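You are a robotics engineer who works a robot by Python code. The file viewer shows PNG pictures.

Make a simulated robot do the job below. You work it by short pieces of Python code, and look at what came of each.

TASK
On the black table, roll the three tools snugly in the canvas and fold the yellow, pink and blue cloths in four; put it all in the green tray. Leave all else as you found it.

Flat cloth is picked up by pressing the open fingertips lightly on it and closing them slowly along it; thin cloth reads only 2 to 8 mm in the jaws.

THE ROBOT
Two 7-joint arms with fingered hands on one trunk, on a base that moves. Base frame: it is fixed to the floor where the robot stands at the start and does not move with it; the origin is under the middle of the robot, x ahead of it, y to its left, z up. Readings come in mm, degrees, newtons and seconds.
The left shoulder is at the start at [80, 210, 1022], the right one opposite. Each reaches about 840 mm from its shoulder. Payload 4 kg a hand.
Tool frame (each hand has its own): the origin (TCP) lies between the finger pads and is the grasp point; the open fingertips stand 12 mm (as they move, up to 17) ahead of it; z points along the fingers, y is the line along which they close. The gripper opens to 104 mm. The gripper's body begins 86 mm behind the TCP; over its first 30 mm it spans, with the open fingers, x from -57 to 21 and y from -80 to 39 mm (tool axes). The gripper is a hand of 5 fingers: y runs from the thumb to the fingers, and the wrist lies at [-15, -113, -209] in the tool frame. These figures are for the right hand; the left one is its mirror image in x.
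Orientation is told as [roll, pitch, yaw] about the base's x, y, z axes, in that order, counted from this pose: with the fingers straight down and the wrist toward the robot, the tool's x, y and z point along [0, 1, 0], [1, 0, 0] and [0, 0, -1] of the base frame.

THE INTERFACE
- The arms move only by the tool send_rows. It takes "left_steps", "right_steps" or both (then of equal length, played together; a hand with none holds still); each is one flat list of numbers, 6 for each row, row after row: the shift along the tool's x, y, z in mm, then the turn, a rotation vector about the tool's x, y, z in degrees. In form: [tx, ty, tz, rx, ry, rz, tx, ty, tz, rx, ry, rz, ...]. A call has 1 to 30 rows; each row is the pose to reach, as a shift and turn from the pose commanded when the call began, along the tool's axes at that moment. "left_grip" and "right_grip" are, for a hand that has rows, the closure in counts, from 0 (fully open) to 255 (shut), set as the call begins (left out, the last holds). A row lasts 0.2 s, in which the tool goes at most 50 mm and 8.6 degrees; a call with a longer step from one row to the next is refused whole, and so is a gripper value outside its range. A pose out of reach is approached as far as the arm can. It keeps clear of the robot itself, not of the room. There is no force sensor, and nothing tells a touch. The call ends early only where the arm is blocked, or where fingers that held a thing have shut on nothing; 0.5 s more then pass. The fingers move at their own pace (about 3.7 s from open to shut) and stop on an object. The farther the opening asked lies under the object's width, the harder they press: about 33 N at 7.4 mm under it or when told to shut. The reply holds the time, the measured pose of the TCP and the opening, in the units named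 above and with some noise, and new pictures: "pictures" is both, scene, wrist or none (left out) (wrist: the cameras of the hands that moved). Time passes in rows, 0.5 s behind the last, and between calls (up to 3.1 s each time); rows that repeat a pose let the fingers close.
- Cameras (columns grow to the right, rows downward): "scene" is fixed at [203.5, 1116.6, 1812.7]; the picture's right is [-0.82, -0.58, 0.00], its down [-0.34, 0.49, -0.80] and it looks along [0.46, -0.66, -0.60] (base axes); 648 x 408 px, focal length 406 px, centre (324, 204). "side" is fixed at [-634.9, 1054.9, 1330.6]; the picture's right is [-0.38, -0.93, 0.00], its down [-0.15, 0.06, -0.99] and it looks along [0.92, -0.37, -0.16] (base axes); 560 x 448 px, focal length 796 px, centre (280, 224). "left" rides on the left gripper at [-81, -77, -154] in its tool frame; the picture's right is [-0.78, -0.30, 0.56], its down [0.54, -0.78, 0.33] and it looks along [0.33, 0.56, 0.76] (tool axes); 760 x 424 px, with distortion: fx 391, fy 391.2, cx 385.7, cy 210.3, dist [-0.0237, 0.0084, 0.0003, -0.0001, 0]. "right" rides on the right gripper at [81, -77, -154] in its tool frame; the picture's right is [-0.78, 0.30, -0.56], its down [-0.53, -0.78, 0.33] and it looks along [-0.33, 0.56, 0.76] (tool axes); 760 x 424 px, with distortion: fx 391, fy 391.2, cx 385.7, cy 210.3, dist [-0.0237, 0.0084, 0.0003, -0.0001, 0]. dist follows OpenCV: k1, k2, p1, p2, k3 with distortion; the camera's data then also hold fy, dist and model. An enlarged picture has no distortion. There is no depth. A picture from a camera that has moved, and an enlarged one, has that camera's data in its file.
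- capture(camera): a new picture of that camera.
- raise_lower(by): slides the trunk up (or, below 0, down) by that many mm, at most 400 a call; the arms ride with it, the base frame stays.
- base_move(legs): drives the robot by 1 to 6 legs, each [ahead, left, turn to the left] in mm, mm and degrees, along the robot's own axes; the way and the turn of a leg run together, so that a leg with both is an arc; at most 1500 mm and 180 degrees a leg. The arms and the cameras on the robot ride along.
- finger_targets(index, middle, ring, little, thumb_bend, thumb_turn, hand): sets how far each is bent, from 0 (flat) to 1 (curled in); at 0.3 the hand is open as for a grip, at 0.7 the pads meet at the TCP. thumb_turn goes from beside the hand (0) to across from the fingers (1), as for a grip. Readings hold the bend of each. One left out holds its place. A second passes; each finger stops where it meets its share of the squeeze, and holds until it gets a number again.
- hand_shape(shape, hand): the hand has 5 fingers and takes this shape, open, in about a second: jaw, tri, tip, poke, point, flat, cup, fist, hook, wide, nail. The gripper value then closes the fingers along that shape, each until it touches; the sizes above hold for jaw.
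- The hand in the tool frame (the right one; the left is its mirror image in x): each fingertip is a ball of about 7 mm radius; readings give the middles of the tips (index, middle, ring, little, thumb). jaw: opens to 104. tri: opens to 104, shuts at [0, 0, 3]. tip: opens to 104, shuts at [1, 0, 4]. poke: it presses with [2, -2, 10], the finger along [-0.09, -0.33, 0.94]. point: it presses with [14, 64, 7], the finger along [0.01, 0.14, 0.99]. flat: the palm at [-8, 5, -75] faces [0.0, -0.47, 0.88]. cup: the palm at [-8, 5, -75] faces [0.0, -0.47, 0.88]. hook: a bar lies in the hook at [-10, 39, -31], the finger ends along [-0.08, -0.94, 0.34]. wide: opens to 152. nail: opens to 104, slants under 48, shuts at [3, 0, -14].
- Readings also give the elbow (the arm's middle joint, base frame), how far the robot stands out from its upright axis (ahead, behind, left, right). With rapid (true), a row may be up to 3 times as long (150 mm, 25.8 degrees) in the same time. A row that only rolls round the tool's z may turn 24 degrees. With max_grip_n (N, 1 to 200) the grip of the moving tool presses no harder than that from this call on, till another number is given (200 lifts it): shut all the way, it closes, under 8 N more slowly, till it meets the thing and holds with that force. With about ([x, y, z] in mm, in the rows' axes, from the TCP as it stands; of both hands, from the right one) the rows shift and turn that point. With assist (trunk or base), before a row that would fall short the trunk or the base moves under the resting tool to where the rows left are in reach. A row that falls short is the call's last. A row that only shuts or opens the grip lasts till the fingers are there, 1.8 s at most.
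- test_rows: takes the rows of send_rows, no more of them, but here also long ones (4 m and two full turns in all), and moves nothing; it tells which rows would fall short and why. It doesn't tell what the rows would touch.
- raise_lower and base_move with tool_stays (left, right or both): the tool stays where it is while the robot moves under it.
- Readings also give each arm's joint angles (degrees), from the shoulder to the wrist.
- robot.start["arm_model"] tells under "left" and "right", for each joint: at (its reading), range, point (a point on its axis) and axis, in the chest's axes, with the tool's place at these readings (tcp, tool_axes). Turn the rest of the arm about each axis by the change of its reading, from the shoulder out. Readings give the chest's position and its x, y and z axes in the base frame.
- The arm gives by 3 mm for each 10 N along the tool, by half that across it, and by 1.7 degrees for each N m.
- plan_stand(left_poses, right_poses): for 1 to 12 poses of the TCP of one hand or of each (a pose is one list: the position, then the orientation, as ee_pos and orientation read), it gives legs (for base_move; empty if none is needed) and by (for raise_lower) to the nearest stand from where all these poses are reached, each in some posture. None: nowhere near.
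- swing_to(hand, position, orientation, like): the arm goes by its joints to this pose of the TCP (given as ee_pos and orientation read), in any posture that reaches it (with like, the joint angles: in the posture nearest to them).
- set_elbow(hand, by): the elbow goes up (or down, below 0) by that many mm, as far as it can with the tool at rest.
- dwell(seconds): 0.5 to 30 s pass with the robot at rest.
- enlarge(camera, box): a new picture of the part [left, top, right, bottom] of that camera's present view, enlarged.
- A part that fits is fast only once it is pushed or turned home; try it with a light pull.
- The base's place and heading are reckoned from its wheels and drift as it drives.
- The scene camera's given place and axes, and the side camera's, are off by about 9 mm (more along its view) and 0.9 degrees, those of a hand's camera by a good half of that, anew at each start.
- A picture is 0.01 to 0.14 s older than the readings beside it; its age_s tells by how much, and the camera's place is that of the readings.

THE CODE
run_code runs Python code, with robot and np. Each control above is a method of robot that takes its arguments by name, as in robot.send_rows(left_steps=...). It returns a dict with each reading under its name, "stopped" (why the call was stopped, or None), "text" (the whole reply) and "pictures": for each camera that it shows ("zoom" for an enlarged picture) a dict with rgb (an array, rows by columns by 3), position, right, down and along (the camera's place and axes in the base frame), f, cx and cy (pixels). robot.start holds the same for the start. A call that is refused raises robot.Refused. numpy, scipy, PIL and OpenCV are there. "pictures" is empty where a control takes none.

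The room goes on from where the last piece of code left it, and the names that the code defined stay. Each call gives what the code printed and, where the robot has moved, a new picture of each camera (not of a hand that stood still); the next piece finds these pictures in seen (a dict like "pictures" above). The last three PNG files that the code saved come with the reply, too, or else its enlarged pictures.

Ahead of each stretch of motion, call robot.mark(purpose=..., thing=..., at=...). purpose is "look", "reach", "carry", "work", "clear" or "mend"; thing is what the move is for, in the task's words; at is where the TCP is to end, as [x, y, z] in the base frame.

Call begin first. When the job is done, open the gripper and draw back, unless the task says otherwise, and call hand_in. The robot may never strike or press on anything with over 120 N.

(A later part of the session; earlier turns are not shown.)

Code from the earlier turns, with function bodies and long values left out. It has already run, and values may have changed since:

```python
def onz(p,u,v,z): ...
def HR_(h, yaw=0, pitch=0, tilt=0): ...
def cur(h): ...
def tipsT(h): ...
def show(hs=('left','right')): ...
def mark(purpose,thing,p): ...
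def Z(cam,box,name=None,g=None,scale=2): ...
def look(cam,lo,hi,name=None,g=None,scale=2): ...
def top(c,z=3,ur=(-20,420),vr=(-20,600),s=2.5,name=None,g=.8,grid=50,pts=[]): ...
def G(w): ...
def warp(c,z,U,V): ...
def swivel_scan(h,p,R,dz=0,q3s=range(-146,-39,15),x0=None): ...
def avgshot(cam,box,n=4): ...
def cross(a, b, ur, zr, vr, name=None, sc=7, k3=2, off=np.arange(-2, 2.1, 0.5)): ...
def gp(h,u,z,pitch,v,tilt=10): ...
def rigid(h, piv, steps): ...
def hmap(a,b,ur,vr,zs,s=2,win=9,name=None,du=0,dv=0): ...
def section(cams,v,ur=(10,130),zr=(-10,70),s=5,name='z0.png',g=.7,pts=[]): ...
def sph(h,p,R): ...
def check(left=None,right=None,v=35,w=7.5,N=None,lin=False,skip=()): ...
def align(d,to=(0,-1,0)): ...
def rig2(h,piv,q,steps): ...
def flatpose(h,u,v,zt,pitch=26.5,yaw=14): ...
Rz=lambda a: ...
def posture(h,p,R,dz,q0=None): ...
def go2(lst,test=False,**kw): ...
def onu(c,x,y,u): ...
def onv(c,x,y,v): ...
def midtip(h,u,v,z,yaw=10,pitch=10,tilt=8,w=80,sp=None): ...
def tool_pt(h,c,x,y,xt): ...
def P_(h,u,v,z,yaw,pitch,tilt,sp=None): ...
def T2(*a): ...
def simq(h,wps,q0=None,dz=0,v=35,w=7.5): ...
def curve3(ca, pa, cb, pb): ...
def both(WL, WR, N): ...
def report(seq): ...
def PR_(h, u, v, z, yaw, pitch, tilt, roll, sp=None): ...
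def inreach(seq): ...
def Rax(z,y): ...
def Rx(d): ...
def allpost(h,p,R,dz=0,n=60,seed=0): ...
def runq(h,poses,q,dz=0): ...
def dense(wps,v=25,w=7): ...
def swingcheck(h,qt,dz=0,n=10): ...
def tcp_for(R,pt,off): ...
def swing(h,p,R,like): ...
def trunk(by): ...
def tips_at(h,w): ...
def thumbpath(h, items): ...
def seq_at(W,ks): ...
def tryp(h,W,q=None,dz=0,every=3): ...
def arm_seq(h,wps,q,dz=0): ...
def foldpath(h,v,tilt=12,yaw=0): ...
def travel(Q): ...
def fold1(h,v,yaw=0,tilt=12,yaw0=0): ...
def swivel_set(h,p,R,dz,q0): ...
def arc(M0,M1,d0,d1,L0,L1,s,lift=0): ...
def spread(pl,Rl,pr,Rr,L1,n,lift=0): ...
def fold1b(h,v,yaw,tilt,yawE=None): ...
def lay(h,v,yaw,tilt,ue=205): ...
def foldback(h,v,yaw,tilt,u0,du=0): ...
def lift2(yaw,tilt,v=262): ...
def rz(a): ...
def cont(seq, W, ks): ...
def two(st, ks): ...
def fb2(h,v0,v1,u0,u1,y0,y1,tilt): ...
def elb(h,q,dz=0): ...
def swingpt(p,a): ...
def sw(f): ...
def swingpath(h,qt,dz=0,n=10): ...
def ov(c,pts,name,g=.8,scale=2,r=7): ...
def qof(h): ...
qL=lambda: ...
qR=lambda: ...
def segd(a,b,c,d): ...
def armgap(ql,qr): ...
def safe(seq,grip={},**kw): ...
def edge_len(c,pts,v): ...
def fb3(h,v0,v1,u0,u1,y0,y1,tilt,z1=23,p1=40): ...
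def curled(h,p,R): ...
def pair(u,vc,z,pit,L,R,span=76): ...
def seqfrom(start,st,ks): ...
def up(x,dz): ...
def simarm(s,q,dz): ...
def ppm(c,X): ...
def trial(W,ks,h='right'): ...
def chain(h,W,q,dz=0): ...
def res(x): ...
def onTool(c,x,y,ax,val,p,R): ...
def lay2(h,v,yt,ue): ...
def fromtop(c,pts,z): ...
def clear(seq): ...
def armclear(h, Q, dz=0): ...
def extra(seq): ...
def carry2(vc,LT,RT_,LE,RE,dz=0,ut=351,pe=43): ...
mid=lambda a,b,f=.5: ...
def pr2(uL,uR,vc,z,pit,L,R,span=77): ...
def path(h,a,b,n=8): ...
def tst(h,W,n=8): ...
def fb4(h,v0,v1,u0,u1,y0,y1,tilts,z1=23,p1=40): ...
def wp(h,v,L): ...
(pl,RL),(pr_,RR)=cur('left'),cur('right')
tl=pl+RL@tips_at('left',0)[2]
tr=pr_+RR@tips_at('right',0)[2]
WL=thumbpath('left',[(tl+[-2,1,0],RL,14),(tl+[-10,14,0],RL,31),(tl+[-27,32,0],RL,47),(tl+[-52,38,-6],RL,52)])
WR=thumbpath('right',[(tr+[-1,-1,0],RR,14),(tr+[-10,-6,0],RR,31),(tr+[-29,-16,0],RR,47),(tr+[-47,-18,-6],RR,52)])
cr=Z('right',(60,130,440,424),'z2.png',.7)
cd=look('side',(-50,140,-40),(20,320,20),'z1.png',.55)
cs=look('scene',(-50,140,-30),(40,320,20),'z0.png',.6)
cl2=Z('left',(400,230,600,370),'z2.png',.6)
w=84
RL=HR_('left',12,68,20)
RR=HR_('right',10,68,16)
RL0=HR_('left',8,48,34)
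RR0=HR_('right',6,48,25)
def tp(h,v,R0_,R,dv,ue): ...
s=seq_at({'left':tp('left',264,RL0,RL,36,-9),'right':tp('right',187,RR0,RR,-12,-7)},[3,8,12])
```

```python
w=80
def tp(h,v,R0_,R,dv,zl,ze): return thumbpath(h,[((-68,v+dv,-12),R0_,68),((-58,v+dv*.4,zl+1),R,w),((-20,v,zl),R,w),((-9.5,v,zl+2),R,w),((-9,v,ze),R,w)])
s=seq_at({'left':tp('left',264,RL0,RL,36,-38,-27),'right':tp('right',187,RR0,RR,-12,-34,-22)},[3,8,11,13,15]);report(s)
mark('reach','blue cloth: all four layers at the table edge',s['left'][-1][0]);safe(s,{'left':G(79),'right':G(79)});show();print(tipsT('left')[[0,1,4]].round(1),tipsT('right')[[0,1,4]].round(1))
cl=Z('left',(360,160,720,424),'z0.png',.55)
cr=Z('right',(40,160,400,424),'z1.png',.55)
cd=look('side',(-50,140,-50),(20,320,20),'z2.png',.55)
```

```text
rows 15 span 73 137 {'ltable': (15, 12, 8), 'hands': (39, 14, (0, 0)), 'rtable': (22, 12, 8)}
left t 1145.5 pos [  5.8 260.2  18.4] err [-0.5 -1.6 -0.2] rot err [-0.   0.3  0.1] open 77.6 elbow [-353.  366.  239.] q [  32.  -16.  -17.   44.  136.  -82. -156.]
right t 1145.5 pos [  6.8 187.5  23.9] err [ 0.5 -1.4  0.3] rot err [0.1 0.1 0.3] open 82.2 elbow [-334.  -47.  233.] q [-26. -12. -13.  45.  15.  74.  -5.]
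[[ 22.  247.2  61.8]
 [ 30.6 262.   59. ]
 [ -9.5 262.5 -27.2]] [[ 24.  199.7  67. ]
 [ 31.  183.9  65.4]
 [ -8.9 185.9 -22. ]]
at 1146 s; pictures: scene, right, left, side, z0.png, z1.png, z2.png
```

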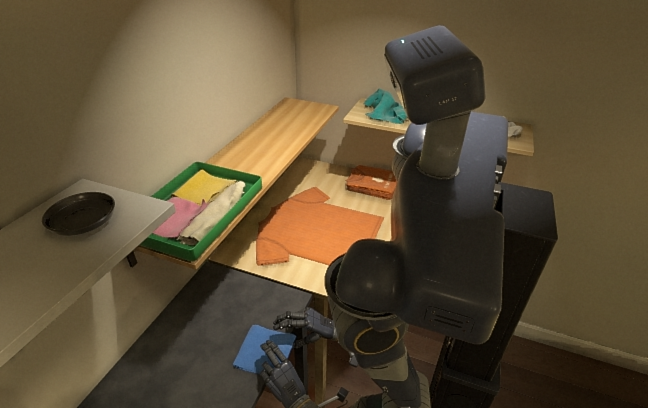

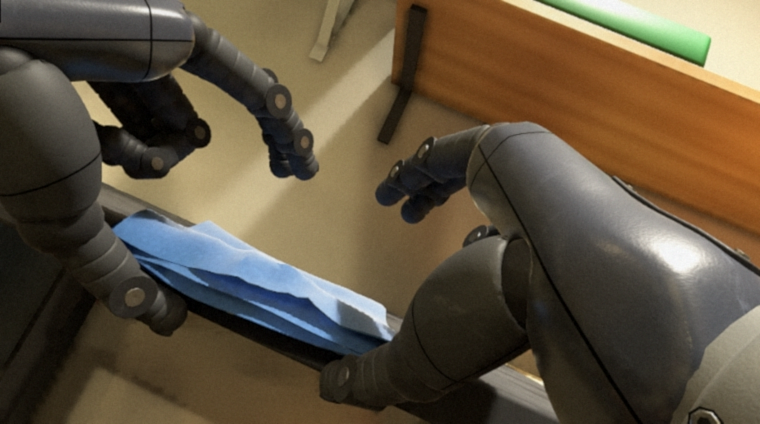

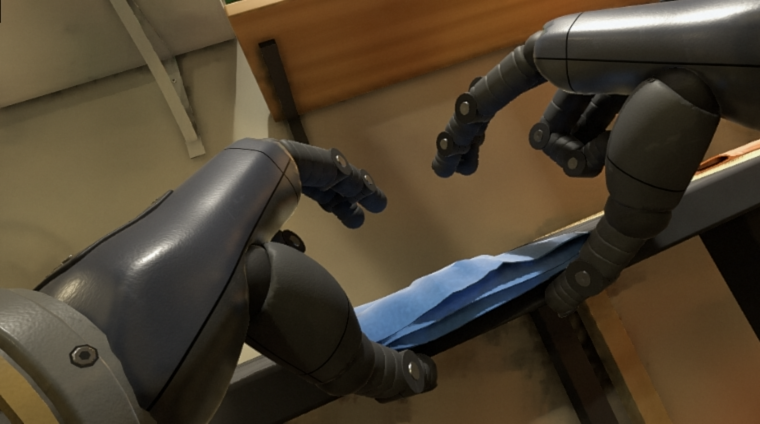

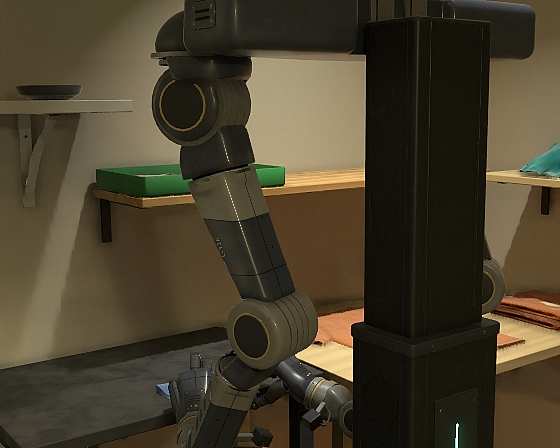

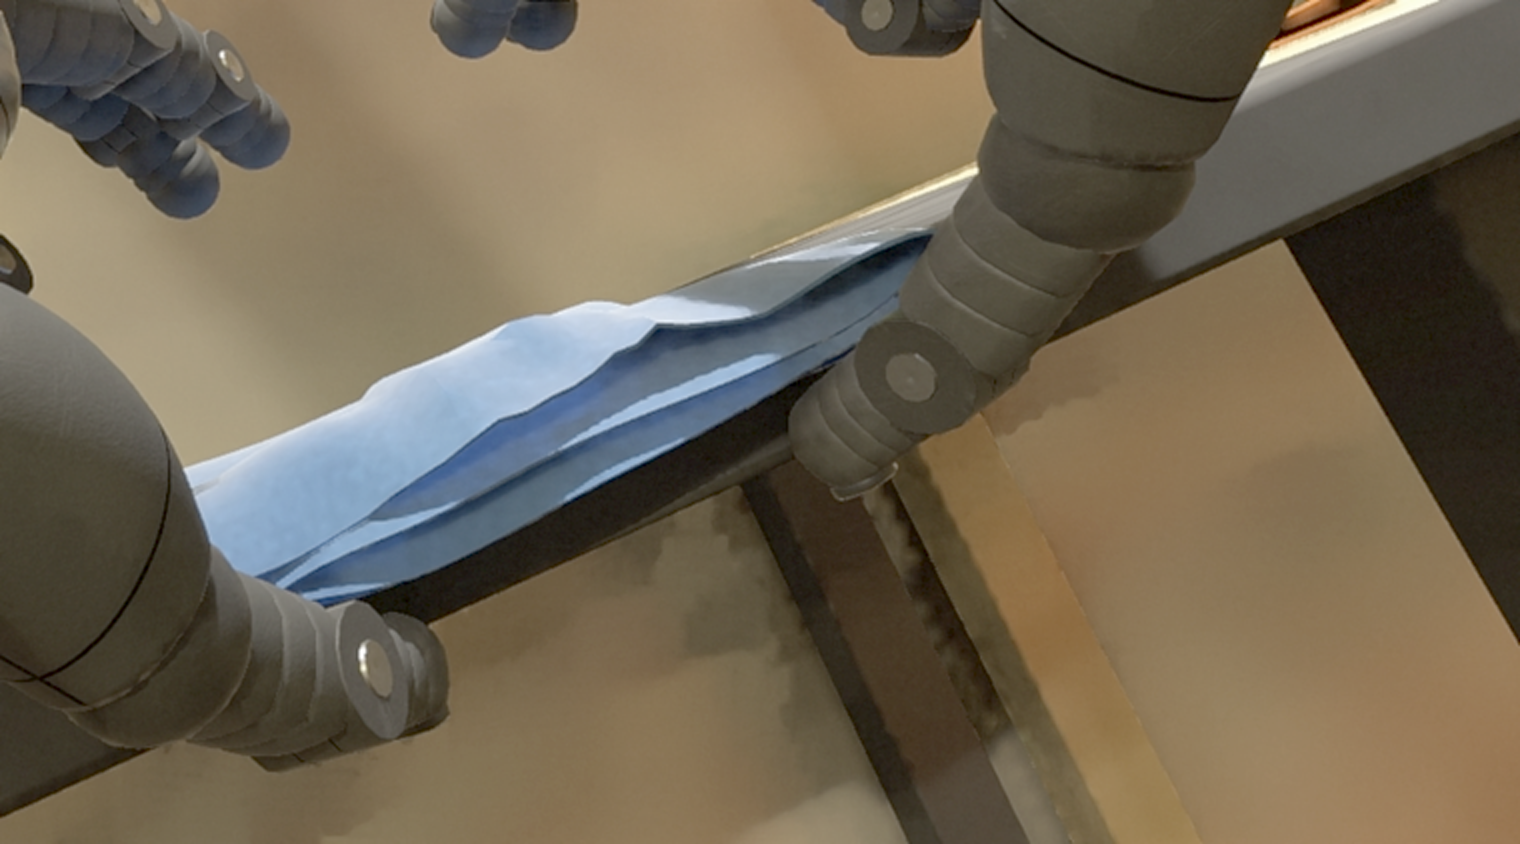

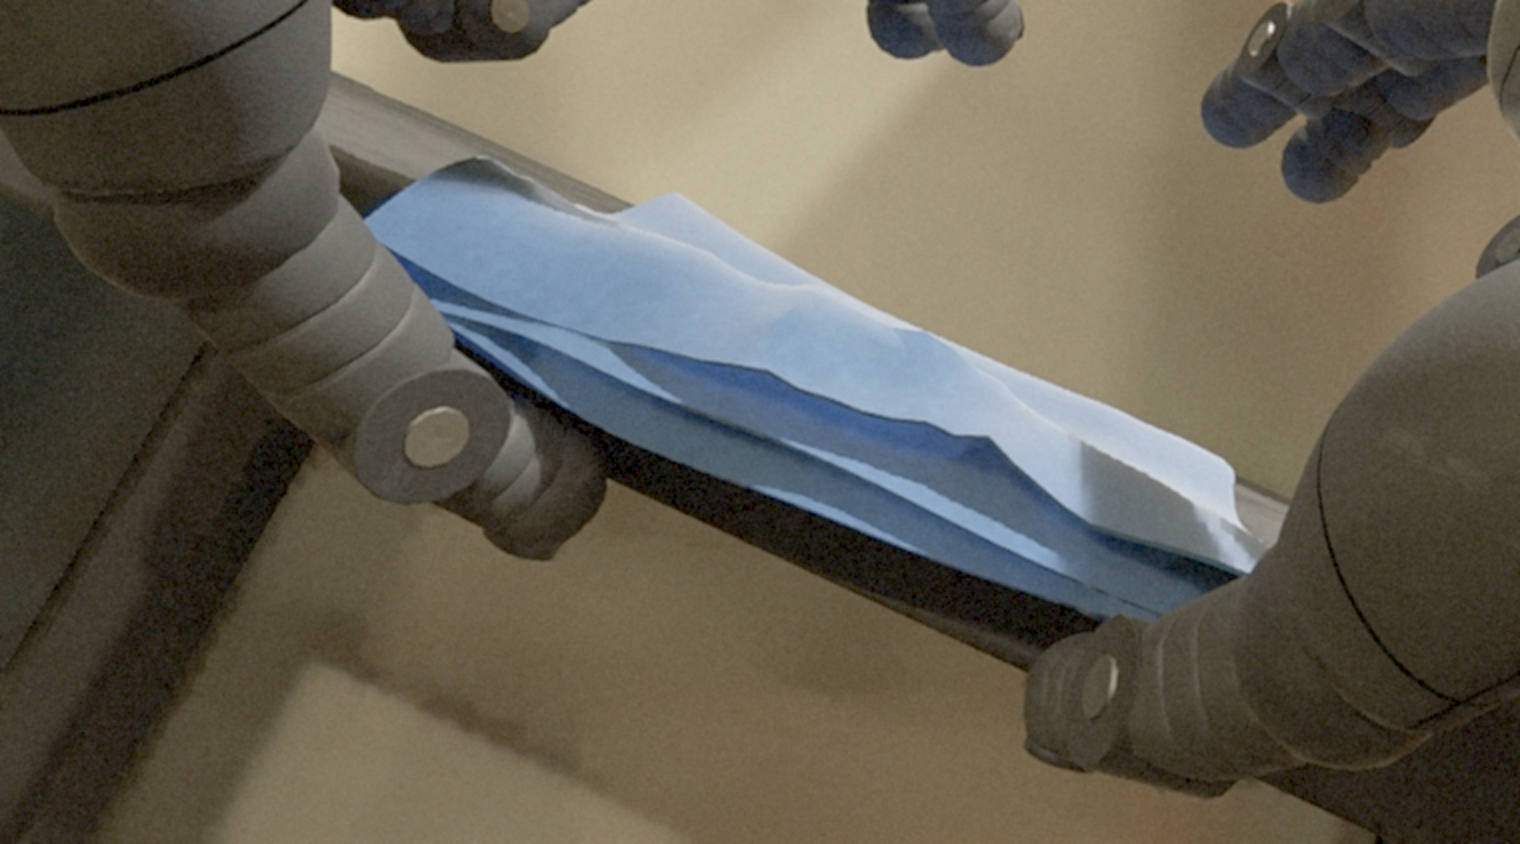

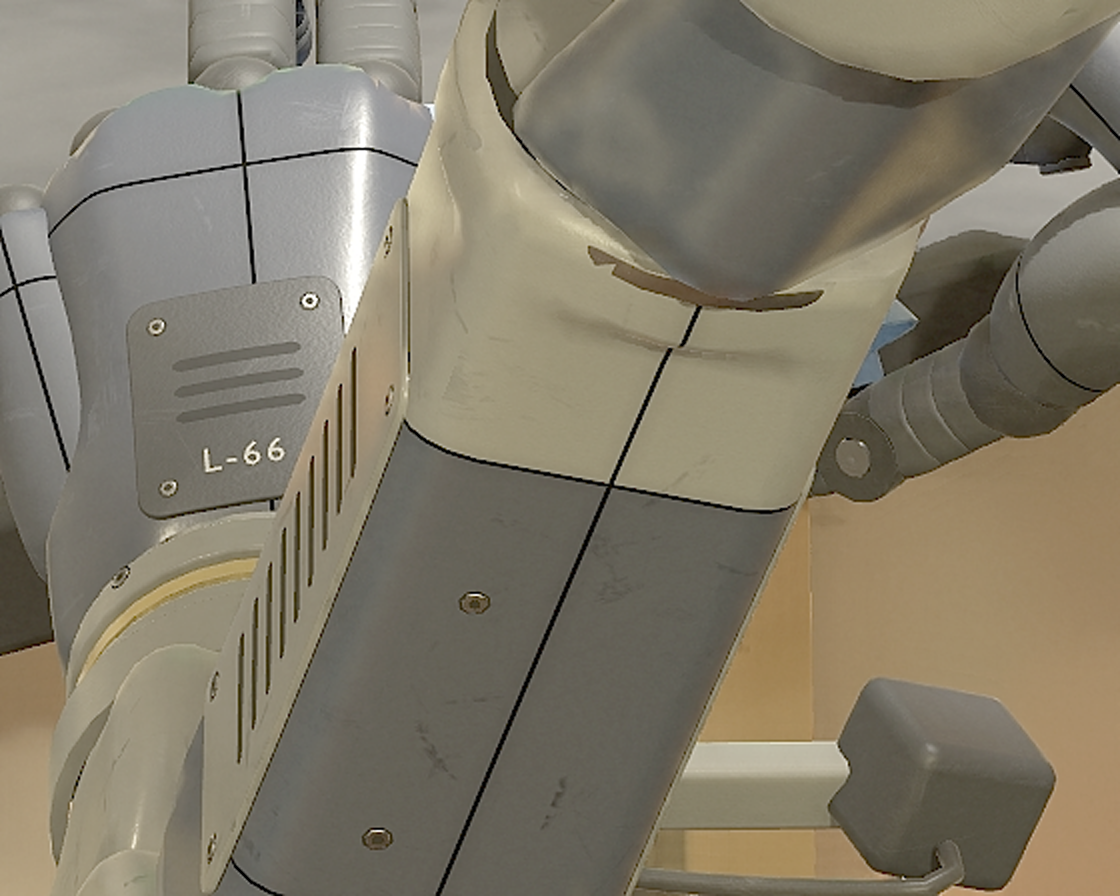

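```python
W={'left':thumbpath('left',[((-13,264,-21),RL,70),((-17,264,-13),RL,58),((-17,264,-6),RL,47),((-14,264,-2),RL,44)]),
   'right':thumbpath('right',[((-11.5,187,-16.5),RR,72),((-13,187,-10.5),RR,60),((-12,187,-4.5),RR,49),((-10,187,-1.5),RR,44)])}
s=seq_at(W,[2,4,6,8]);report(s);safe(s,{'left':G(44),'right':G(44)});show();print(tipsT('left')[[0,1,4]].round(1),tipsT('right')[[0,1,4]].round(1))
cl=Z('left',(360,160,720,424),'z0.png',.55)
cr=Z('right',(40,160,400,424),'z1.png',.55)
cs=look('scene',(-50,140,-30),(40,320,20),'z2.png',.6)
```

```text
rows 8 span 73 76 {'hands': (39, 0, (0, 0)), 'ltable': (25, 0, 8), 'rtable': (33, 0, 8)}
left t 1147.6 pos [ -5.9 262.   26.9] err [-0.5 -1.2  0. ] rot err [-0.1  0.2  0. ] open 43.0 elbow [-367.  358.  244.] q [  30.  -18.  -14.   48.  134.  -82. -154.]
right t 1147.6 pos [ -1.2 186.9  30.2] err [ 0.2 -0.8  2.8] rot err [ 0.2 -0.3  0.3] open 41.4 elbow [-342.  -51.  236.] q [-26. -14. -14.  47.  15.  74.  -6.]
[[  3.4 250.3  53.2]
 [ 12.7 265.1  52.2]
 [-14.9 262.5  -2.7]] [[  8.6 198.   56.8]
 [ 16.8 183.   56.5]
 [ -8.4 186.5   5. ]]
at 1148 s; pictures: scene, right, left, side, z0.png, z1.png, z2.png
```

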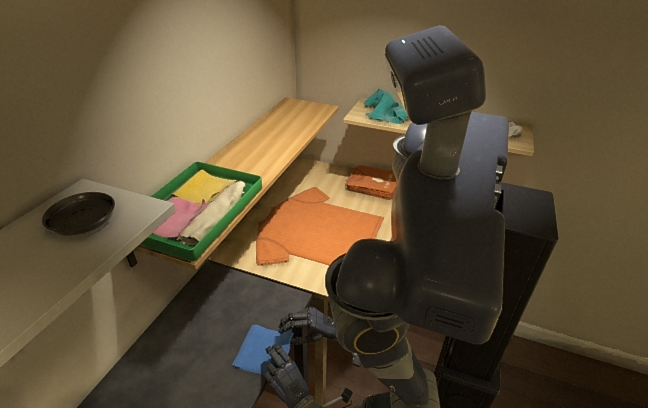

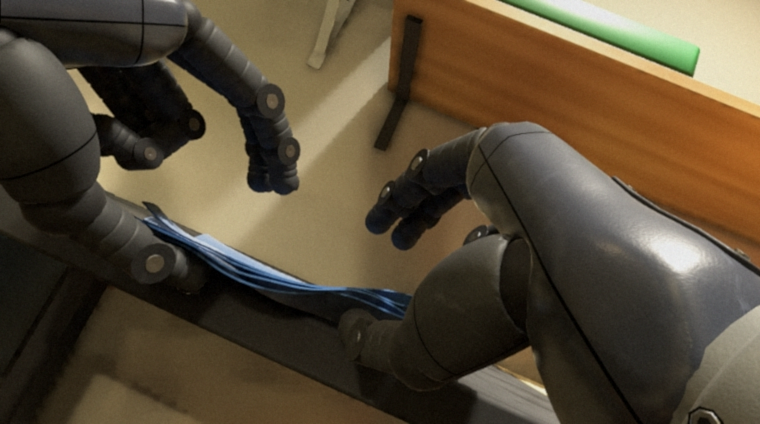

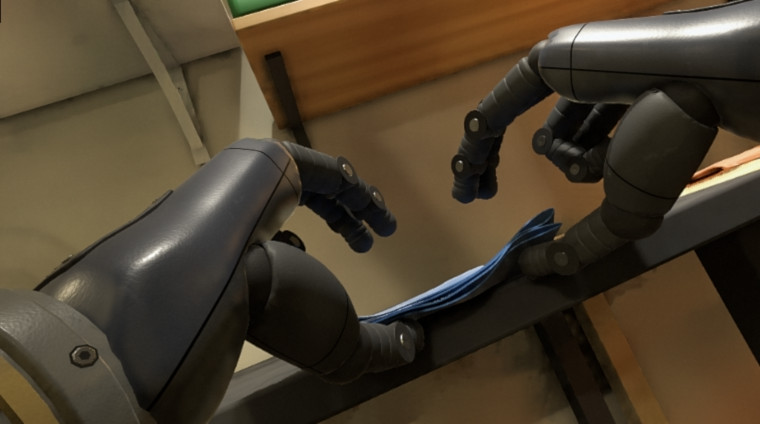

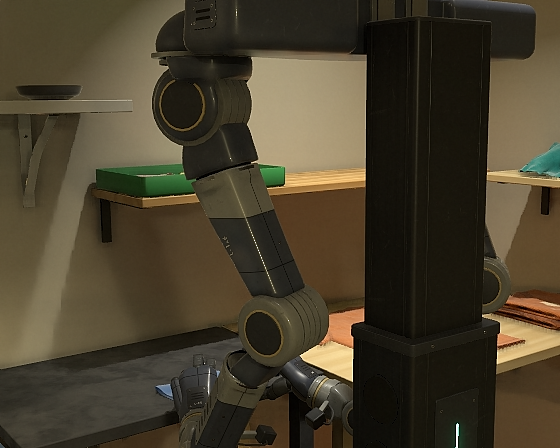

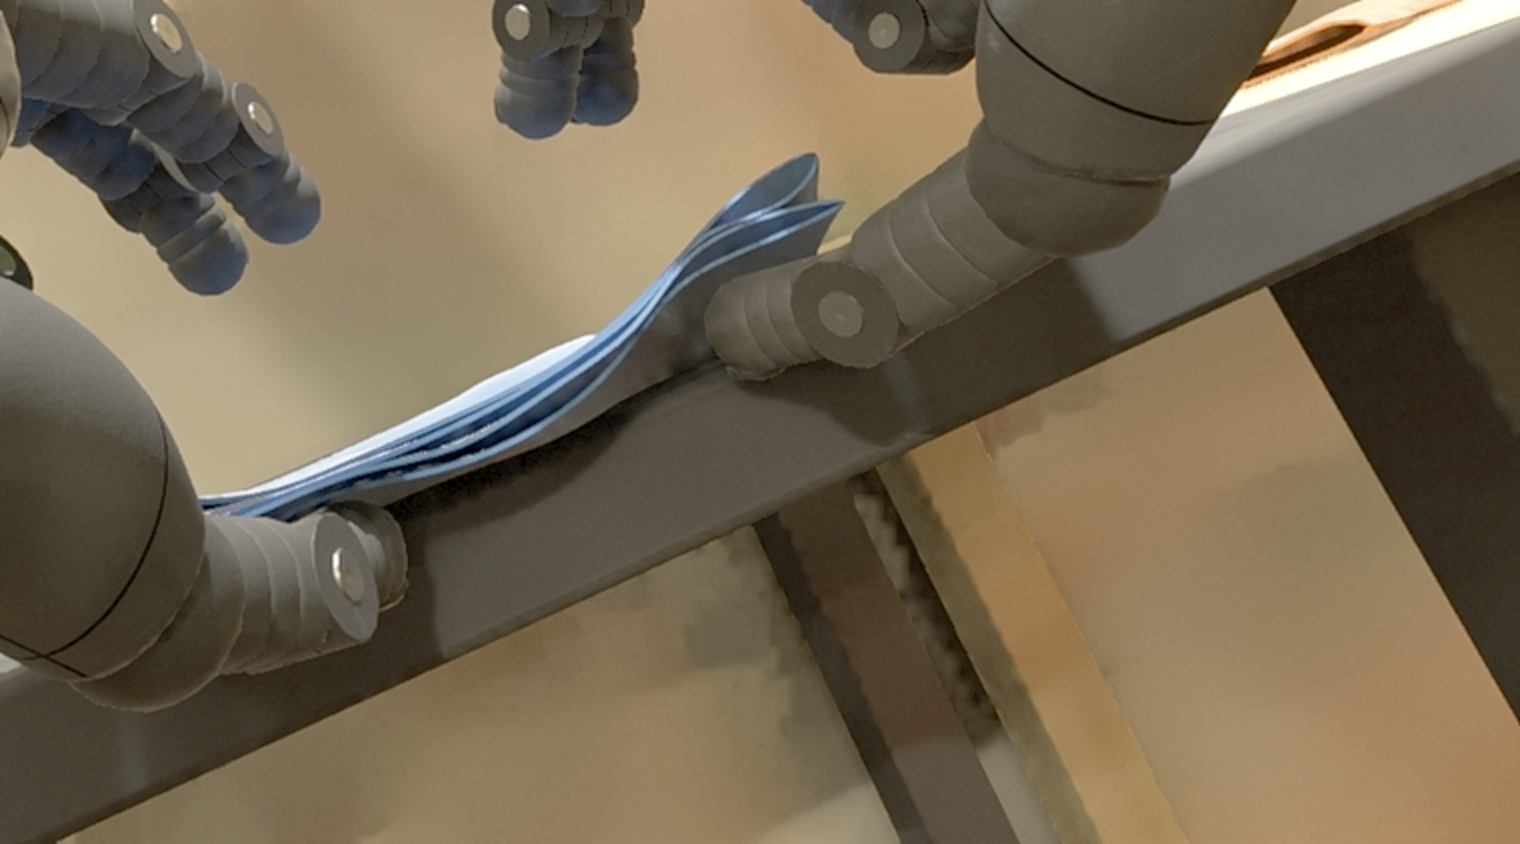

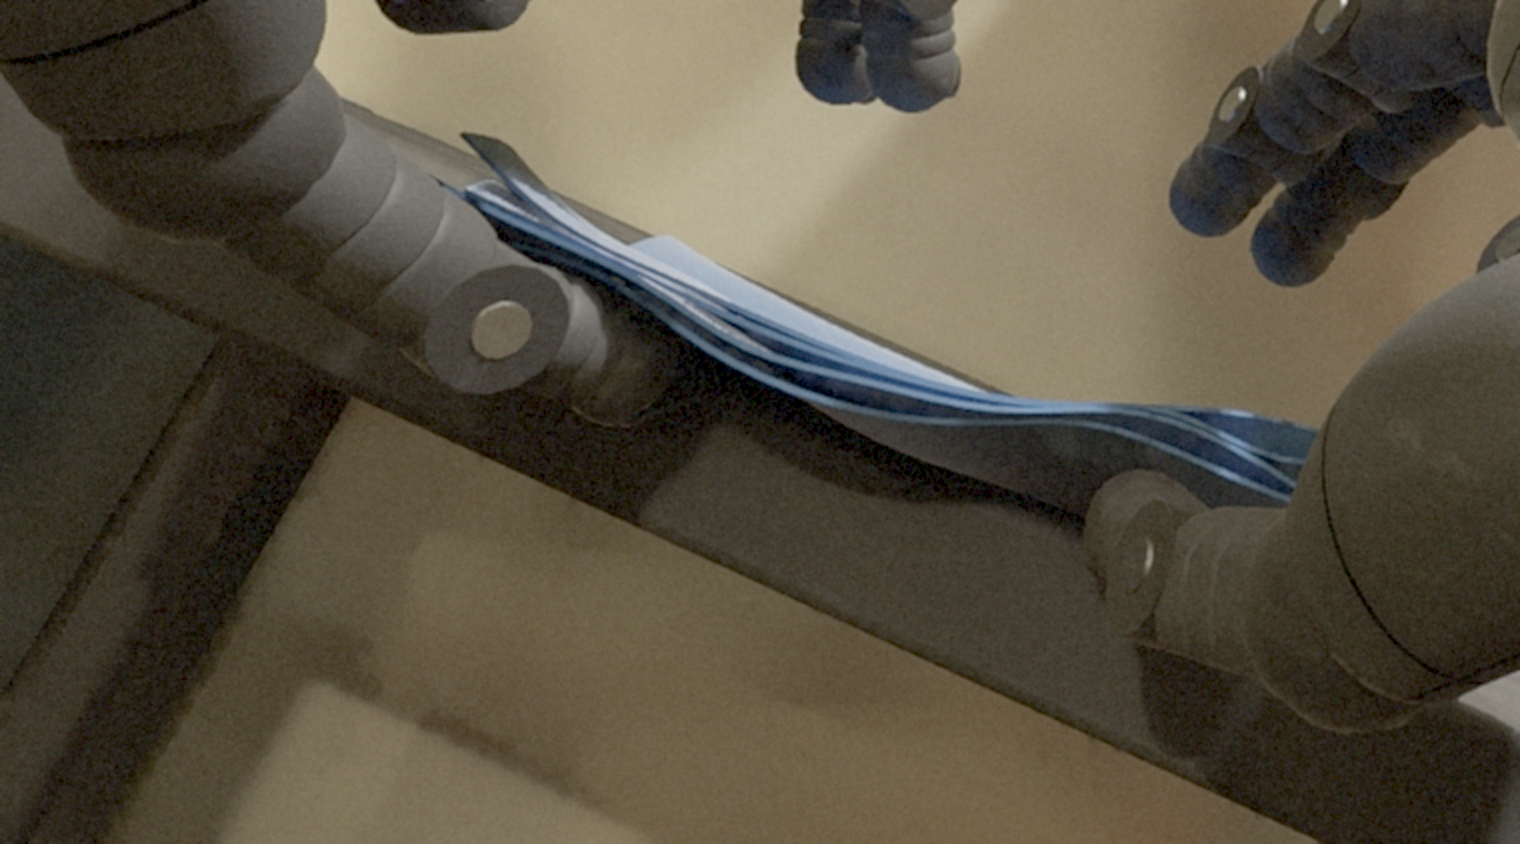

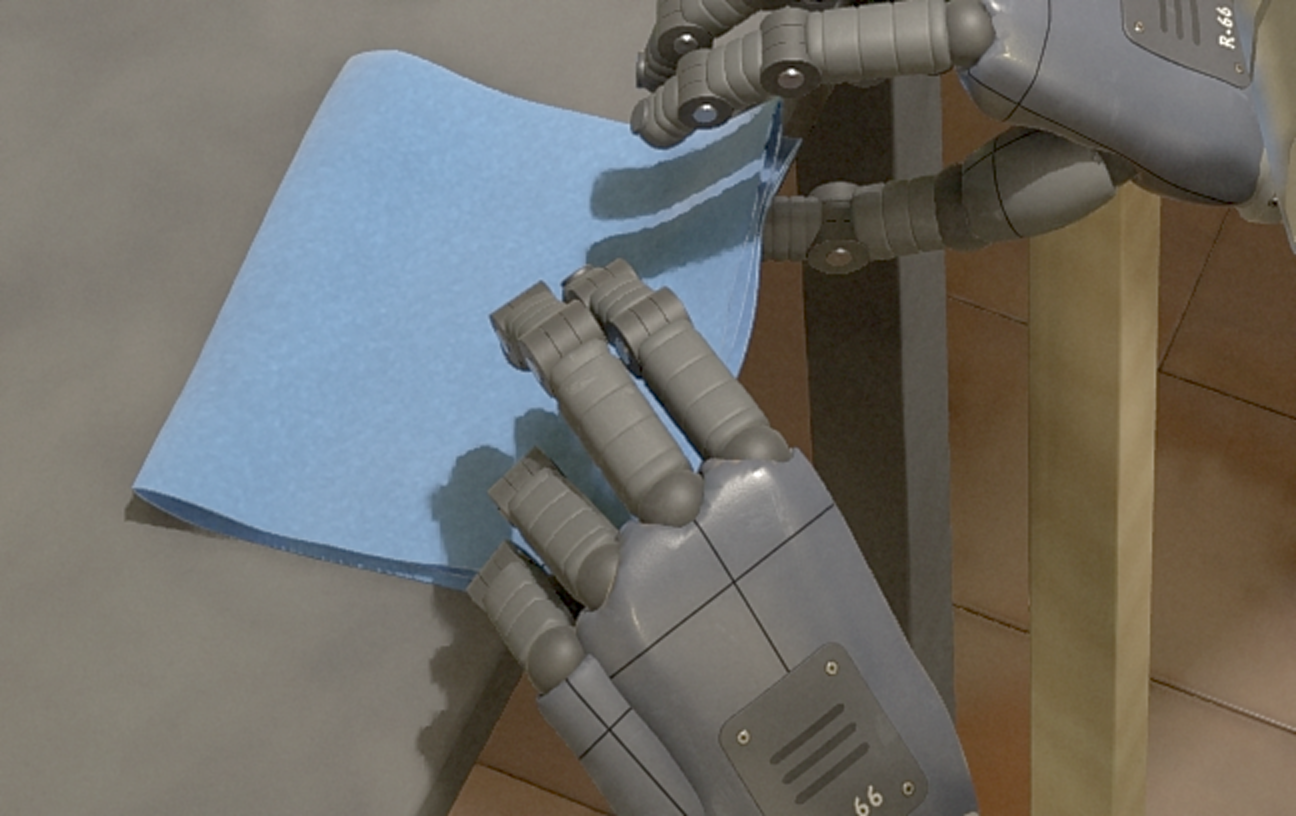

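```python
print('low apex',T2((cl,843,203),(cs,801,140)),'top apex',T2((cl,816,155),(cs,781,98)))
print(np.array(curve3(cs,[(742,372),(755,310),(761,250),(772,195),(790,162)],cl,[(330,490),(430,478),(520,440),(600,380),(650,320),(700,272),(780,238),(843,203)])))
print('left corners',[onz(cr,x/2,y/2,z).round().tolist() for x,y,z in[(465,134,14),(440,182,6),(470,186,8)]])
```

```text
low apex (array([-13.4, 166.8,  19. ]), [0.9, 0.9]) top apex (array([ -6. , 162.8,  28.1]), [1.0, 1.0])
[[-25.  227.    7.4   0.1]
 [-22.  212.3  12.3   0. ]
 [-17.4 198.5  16.7   0. ]
 [-13.2 183.   17.4   0.1]
 [-13.6 172.7  18.2   0.1]]
left corners [[238.0, 463.0, 14.0], [61.0, 347.0, 6.0], [55.0, 337.0, 8.0]]
at 1148 s; pictures: none, as the robot has not moved
```

```python
W={'left':thumbpath('left',[((-12.5,264,0.5),RL,28),((-11,264,3),RL,12),((-10,264,5),RL,0)]),
   'right':thumbpath('right',[((-9.5,187,3),RR,43),((-9,187,5),RR,43),((-8.5,187,6),RR,43)])}
s=seq_at(W,[3,6,8])
for h in s: s[h]+=[s[h][-1]]
safe(s,{'left':255},max_grip_n=20);show();print(tipsT('left')[[0,1,4]].round(1),tipsT('right')[[0,1,4]].round(1))
cl=Z('left',(340,160,660,400),'z0.png',.55)
cr=Z('right',(100,160,420,400),'z1.png',.55)
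cs=look('scene',(-50,140,-30),(40,320,20),'z2.png',.6)
```

```text
left t 1149.9 pos [ -9.6 263.9  13.9] err [-0.2 -1.1  0.4] rot err [-0.1  0.1  0. ] open 0.0 elbow [-356.  364.  240.] q [  31.  -16.  -14.   42.  134.  -85. -156.]
right t 1149.9 pos [  0.8 187.1  37.5] err [ 0.9 -0.5  3.1] rot err [ 0.3 -0.4  0.3] open 46.2 elbow [-346.  -53.  238.] q [-26. -15. -13.  50.  15.  73.  -6.]
[[-11.2 253.3  14.3]
 [  0.2 269.3  14.9]
 [-10.  264.9   1.9]] [[ 10.6 198.2  64.1]
 [ 18.8 183.2  63.8]
 [ -7.6 186.1   5.9]]
at 1150 s; pictures: scene, right, left, side, z0.png, z1.png, z2.png
```

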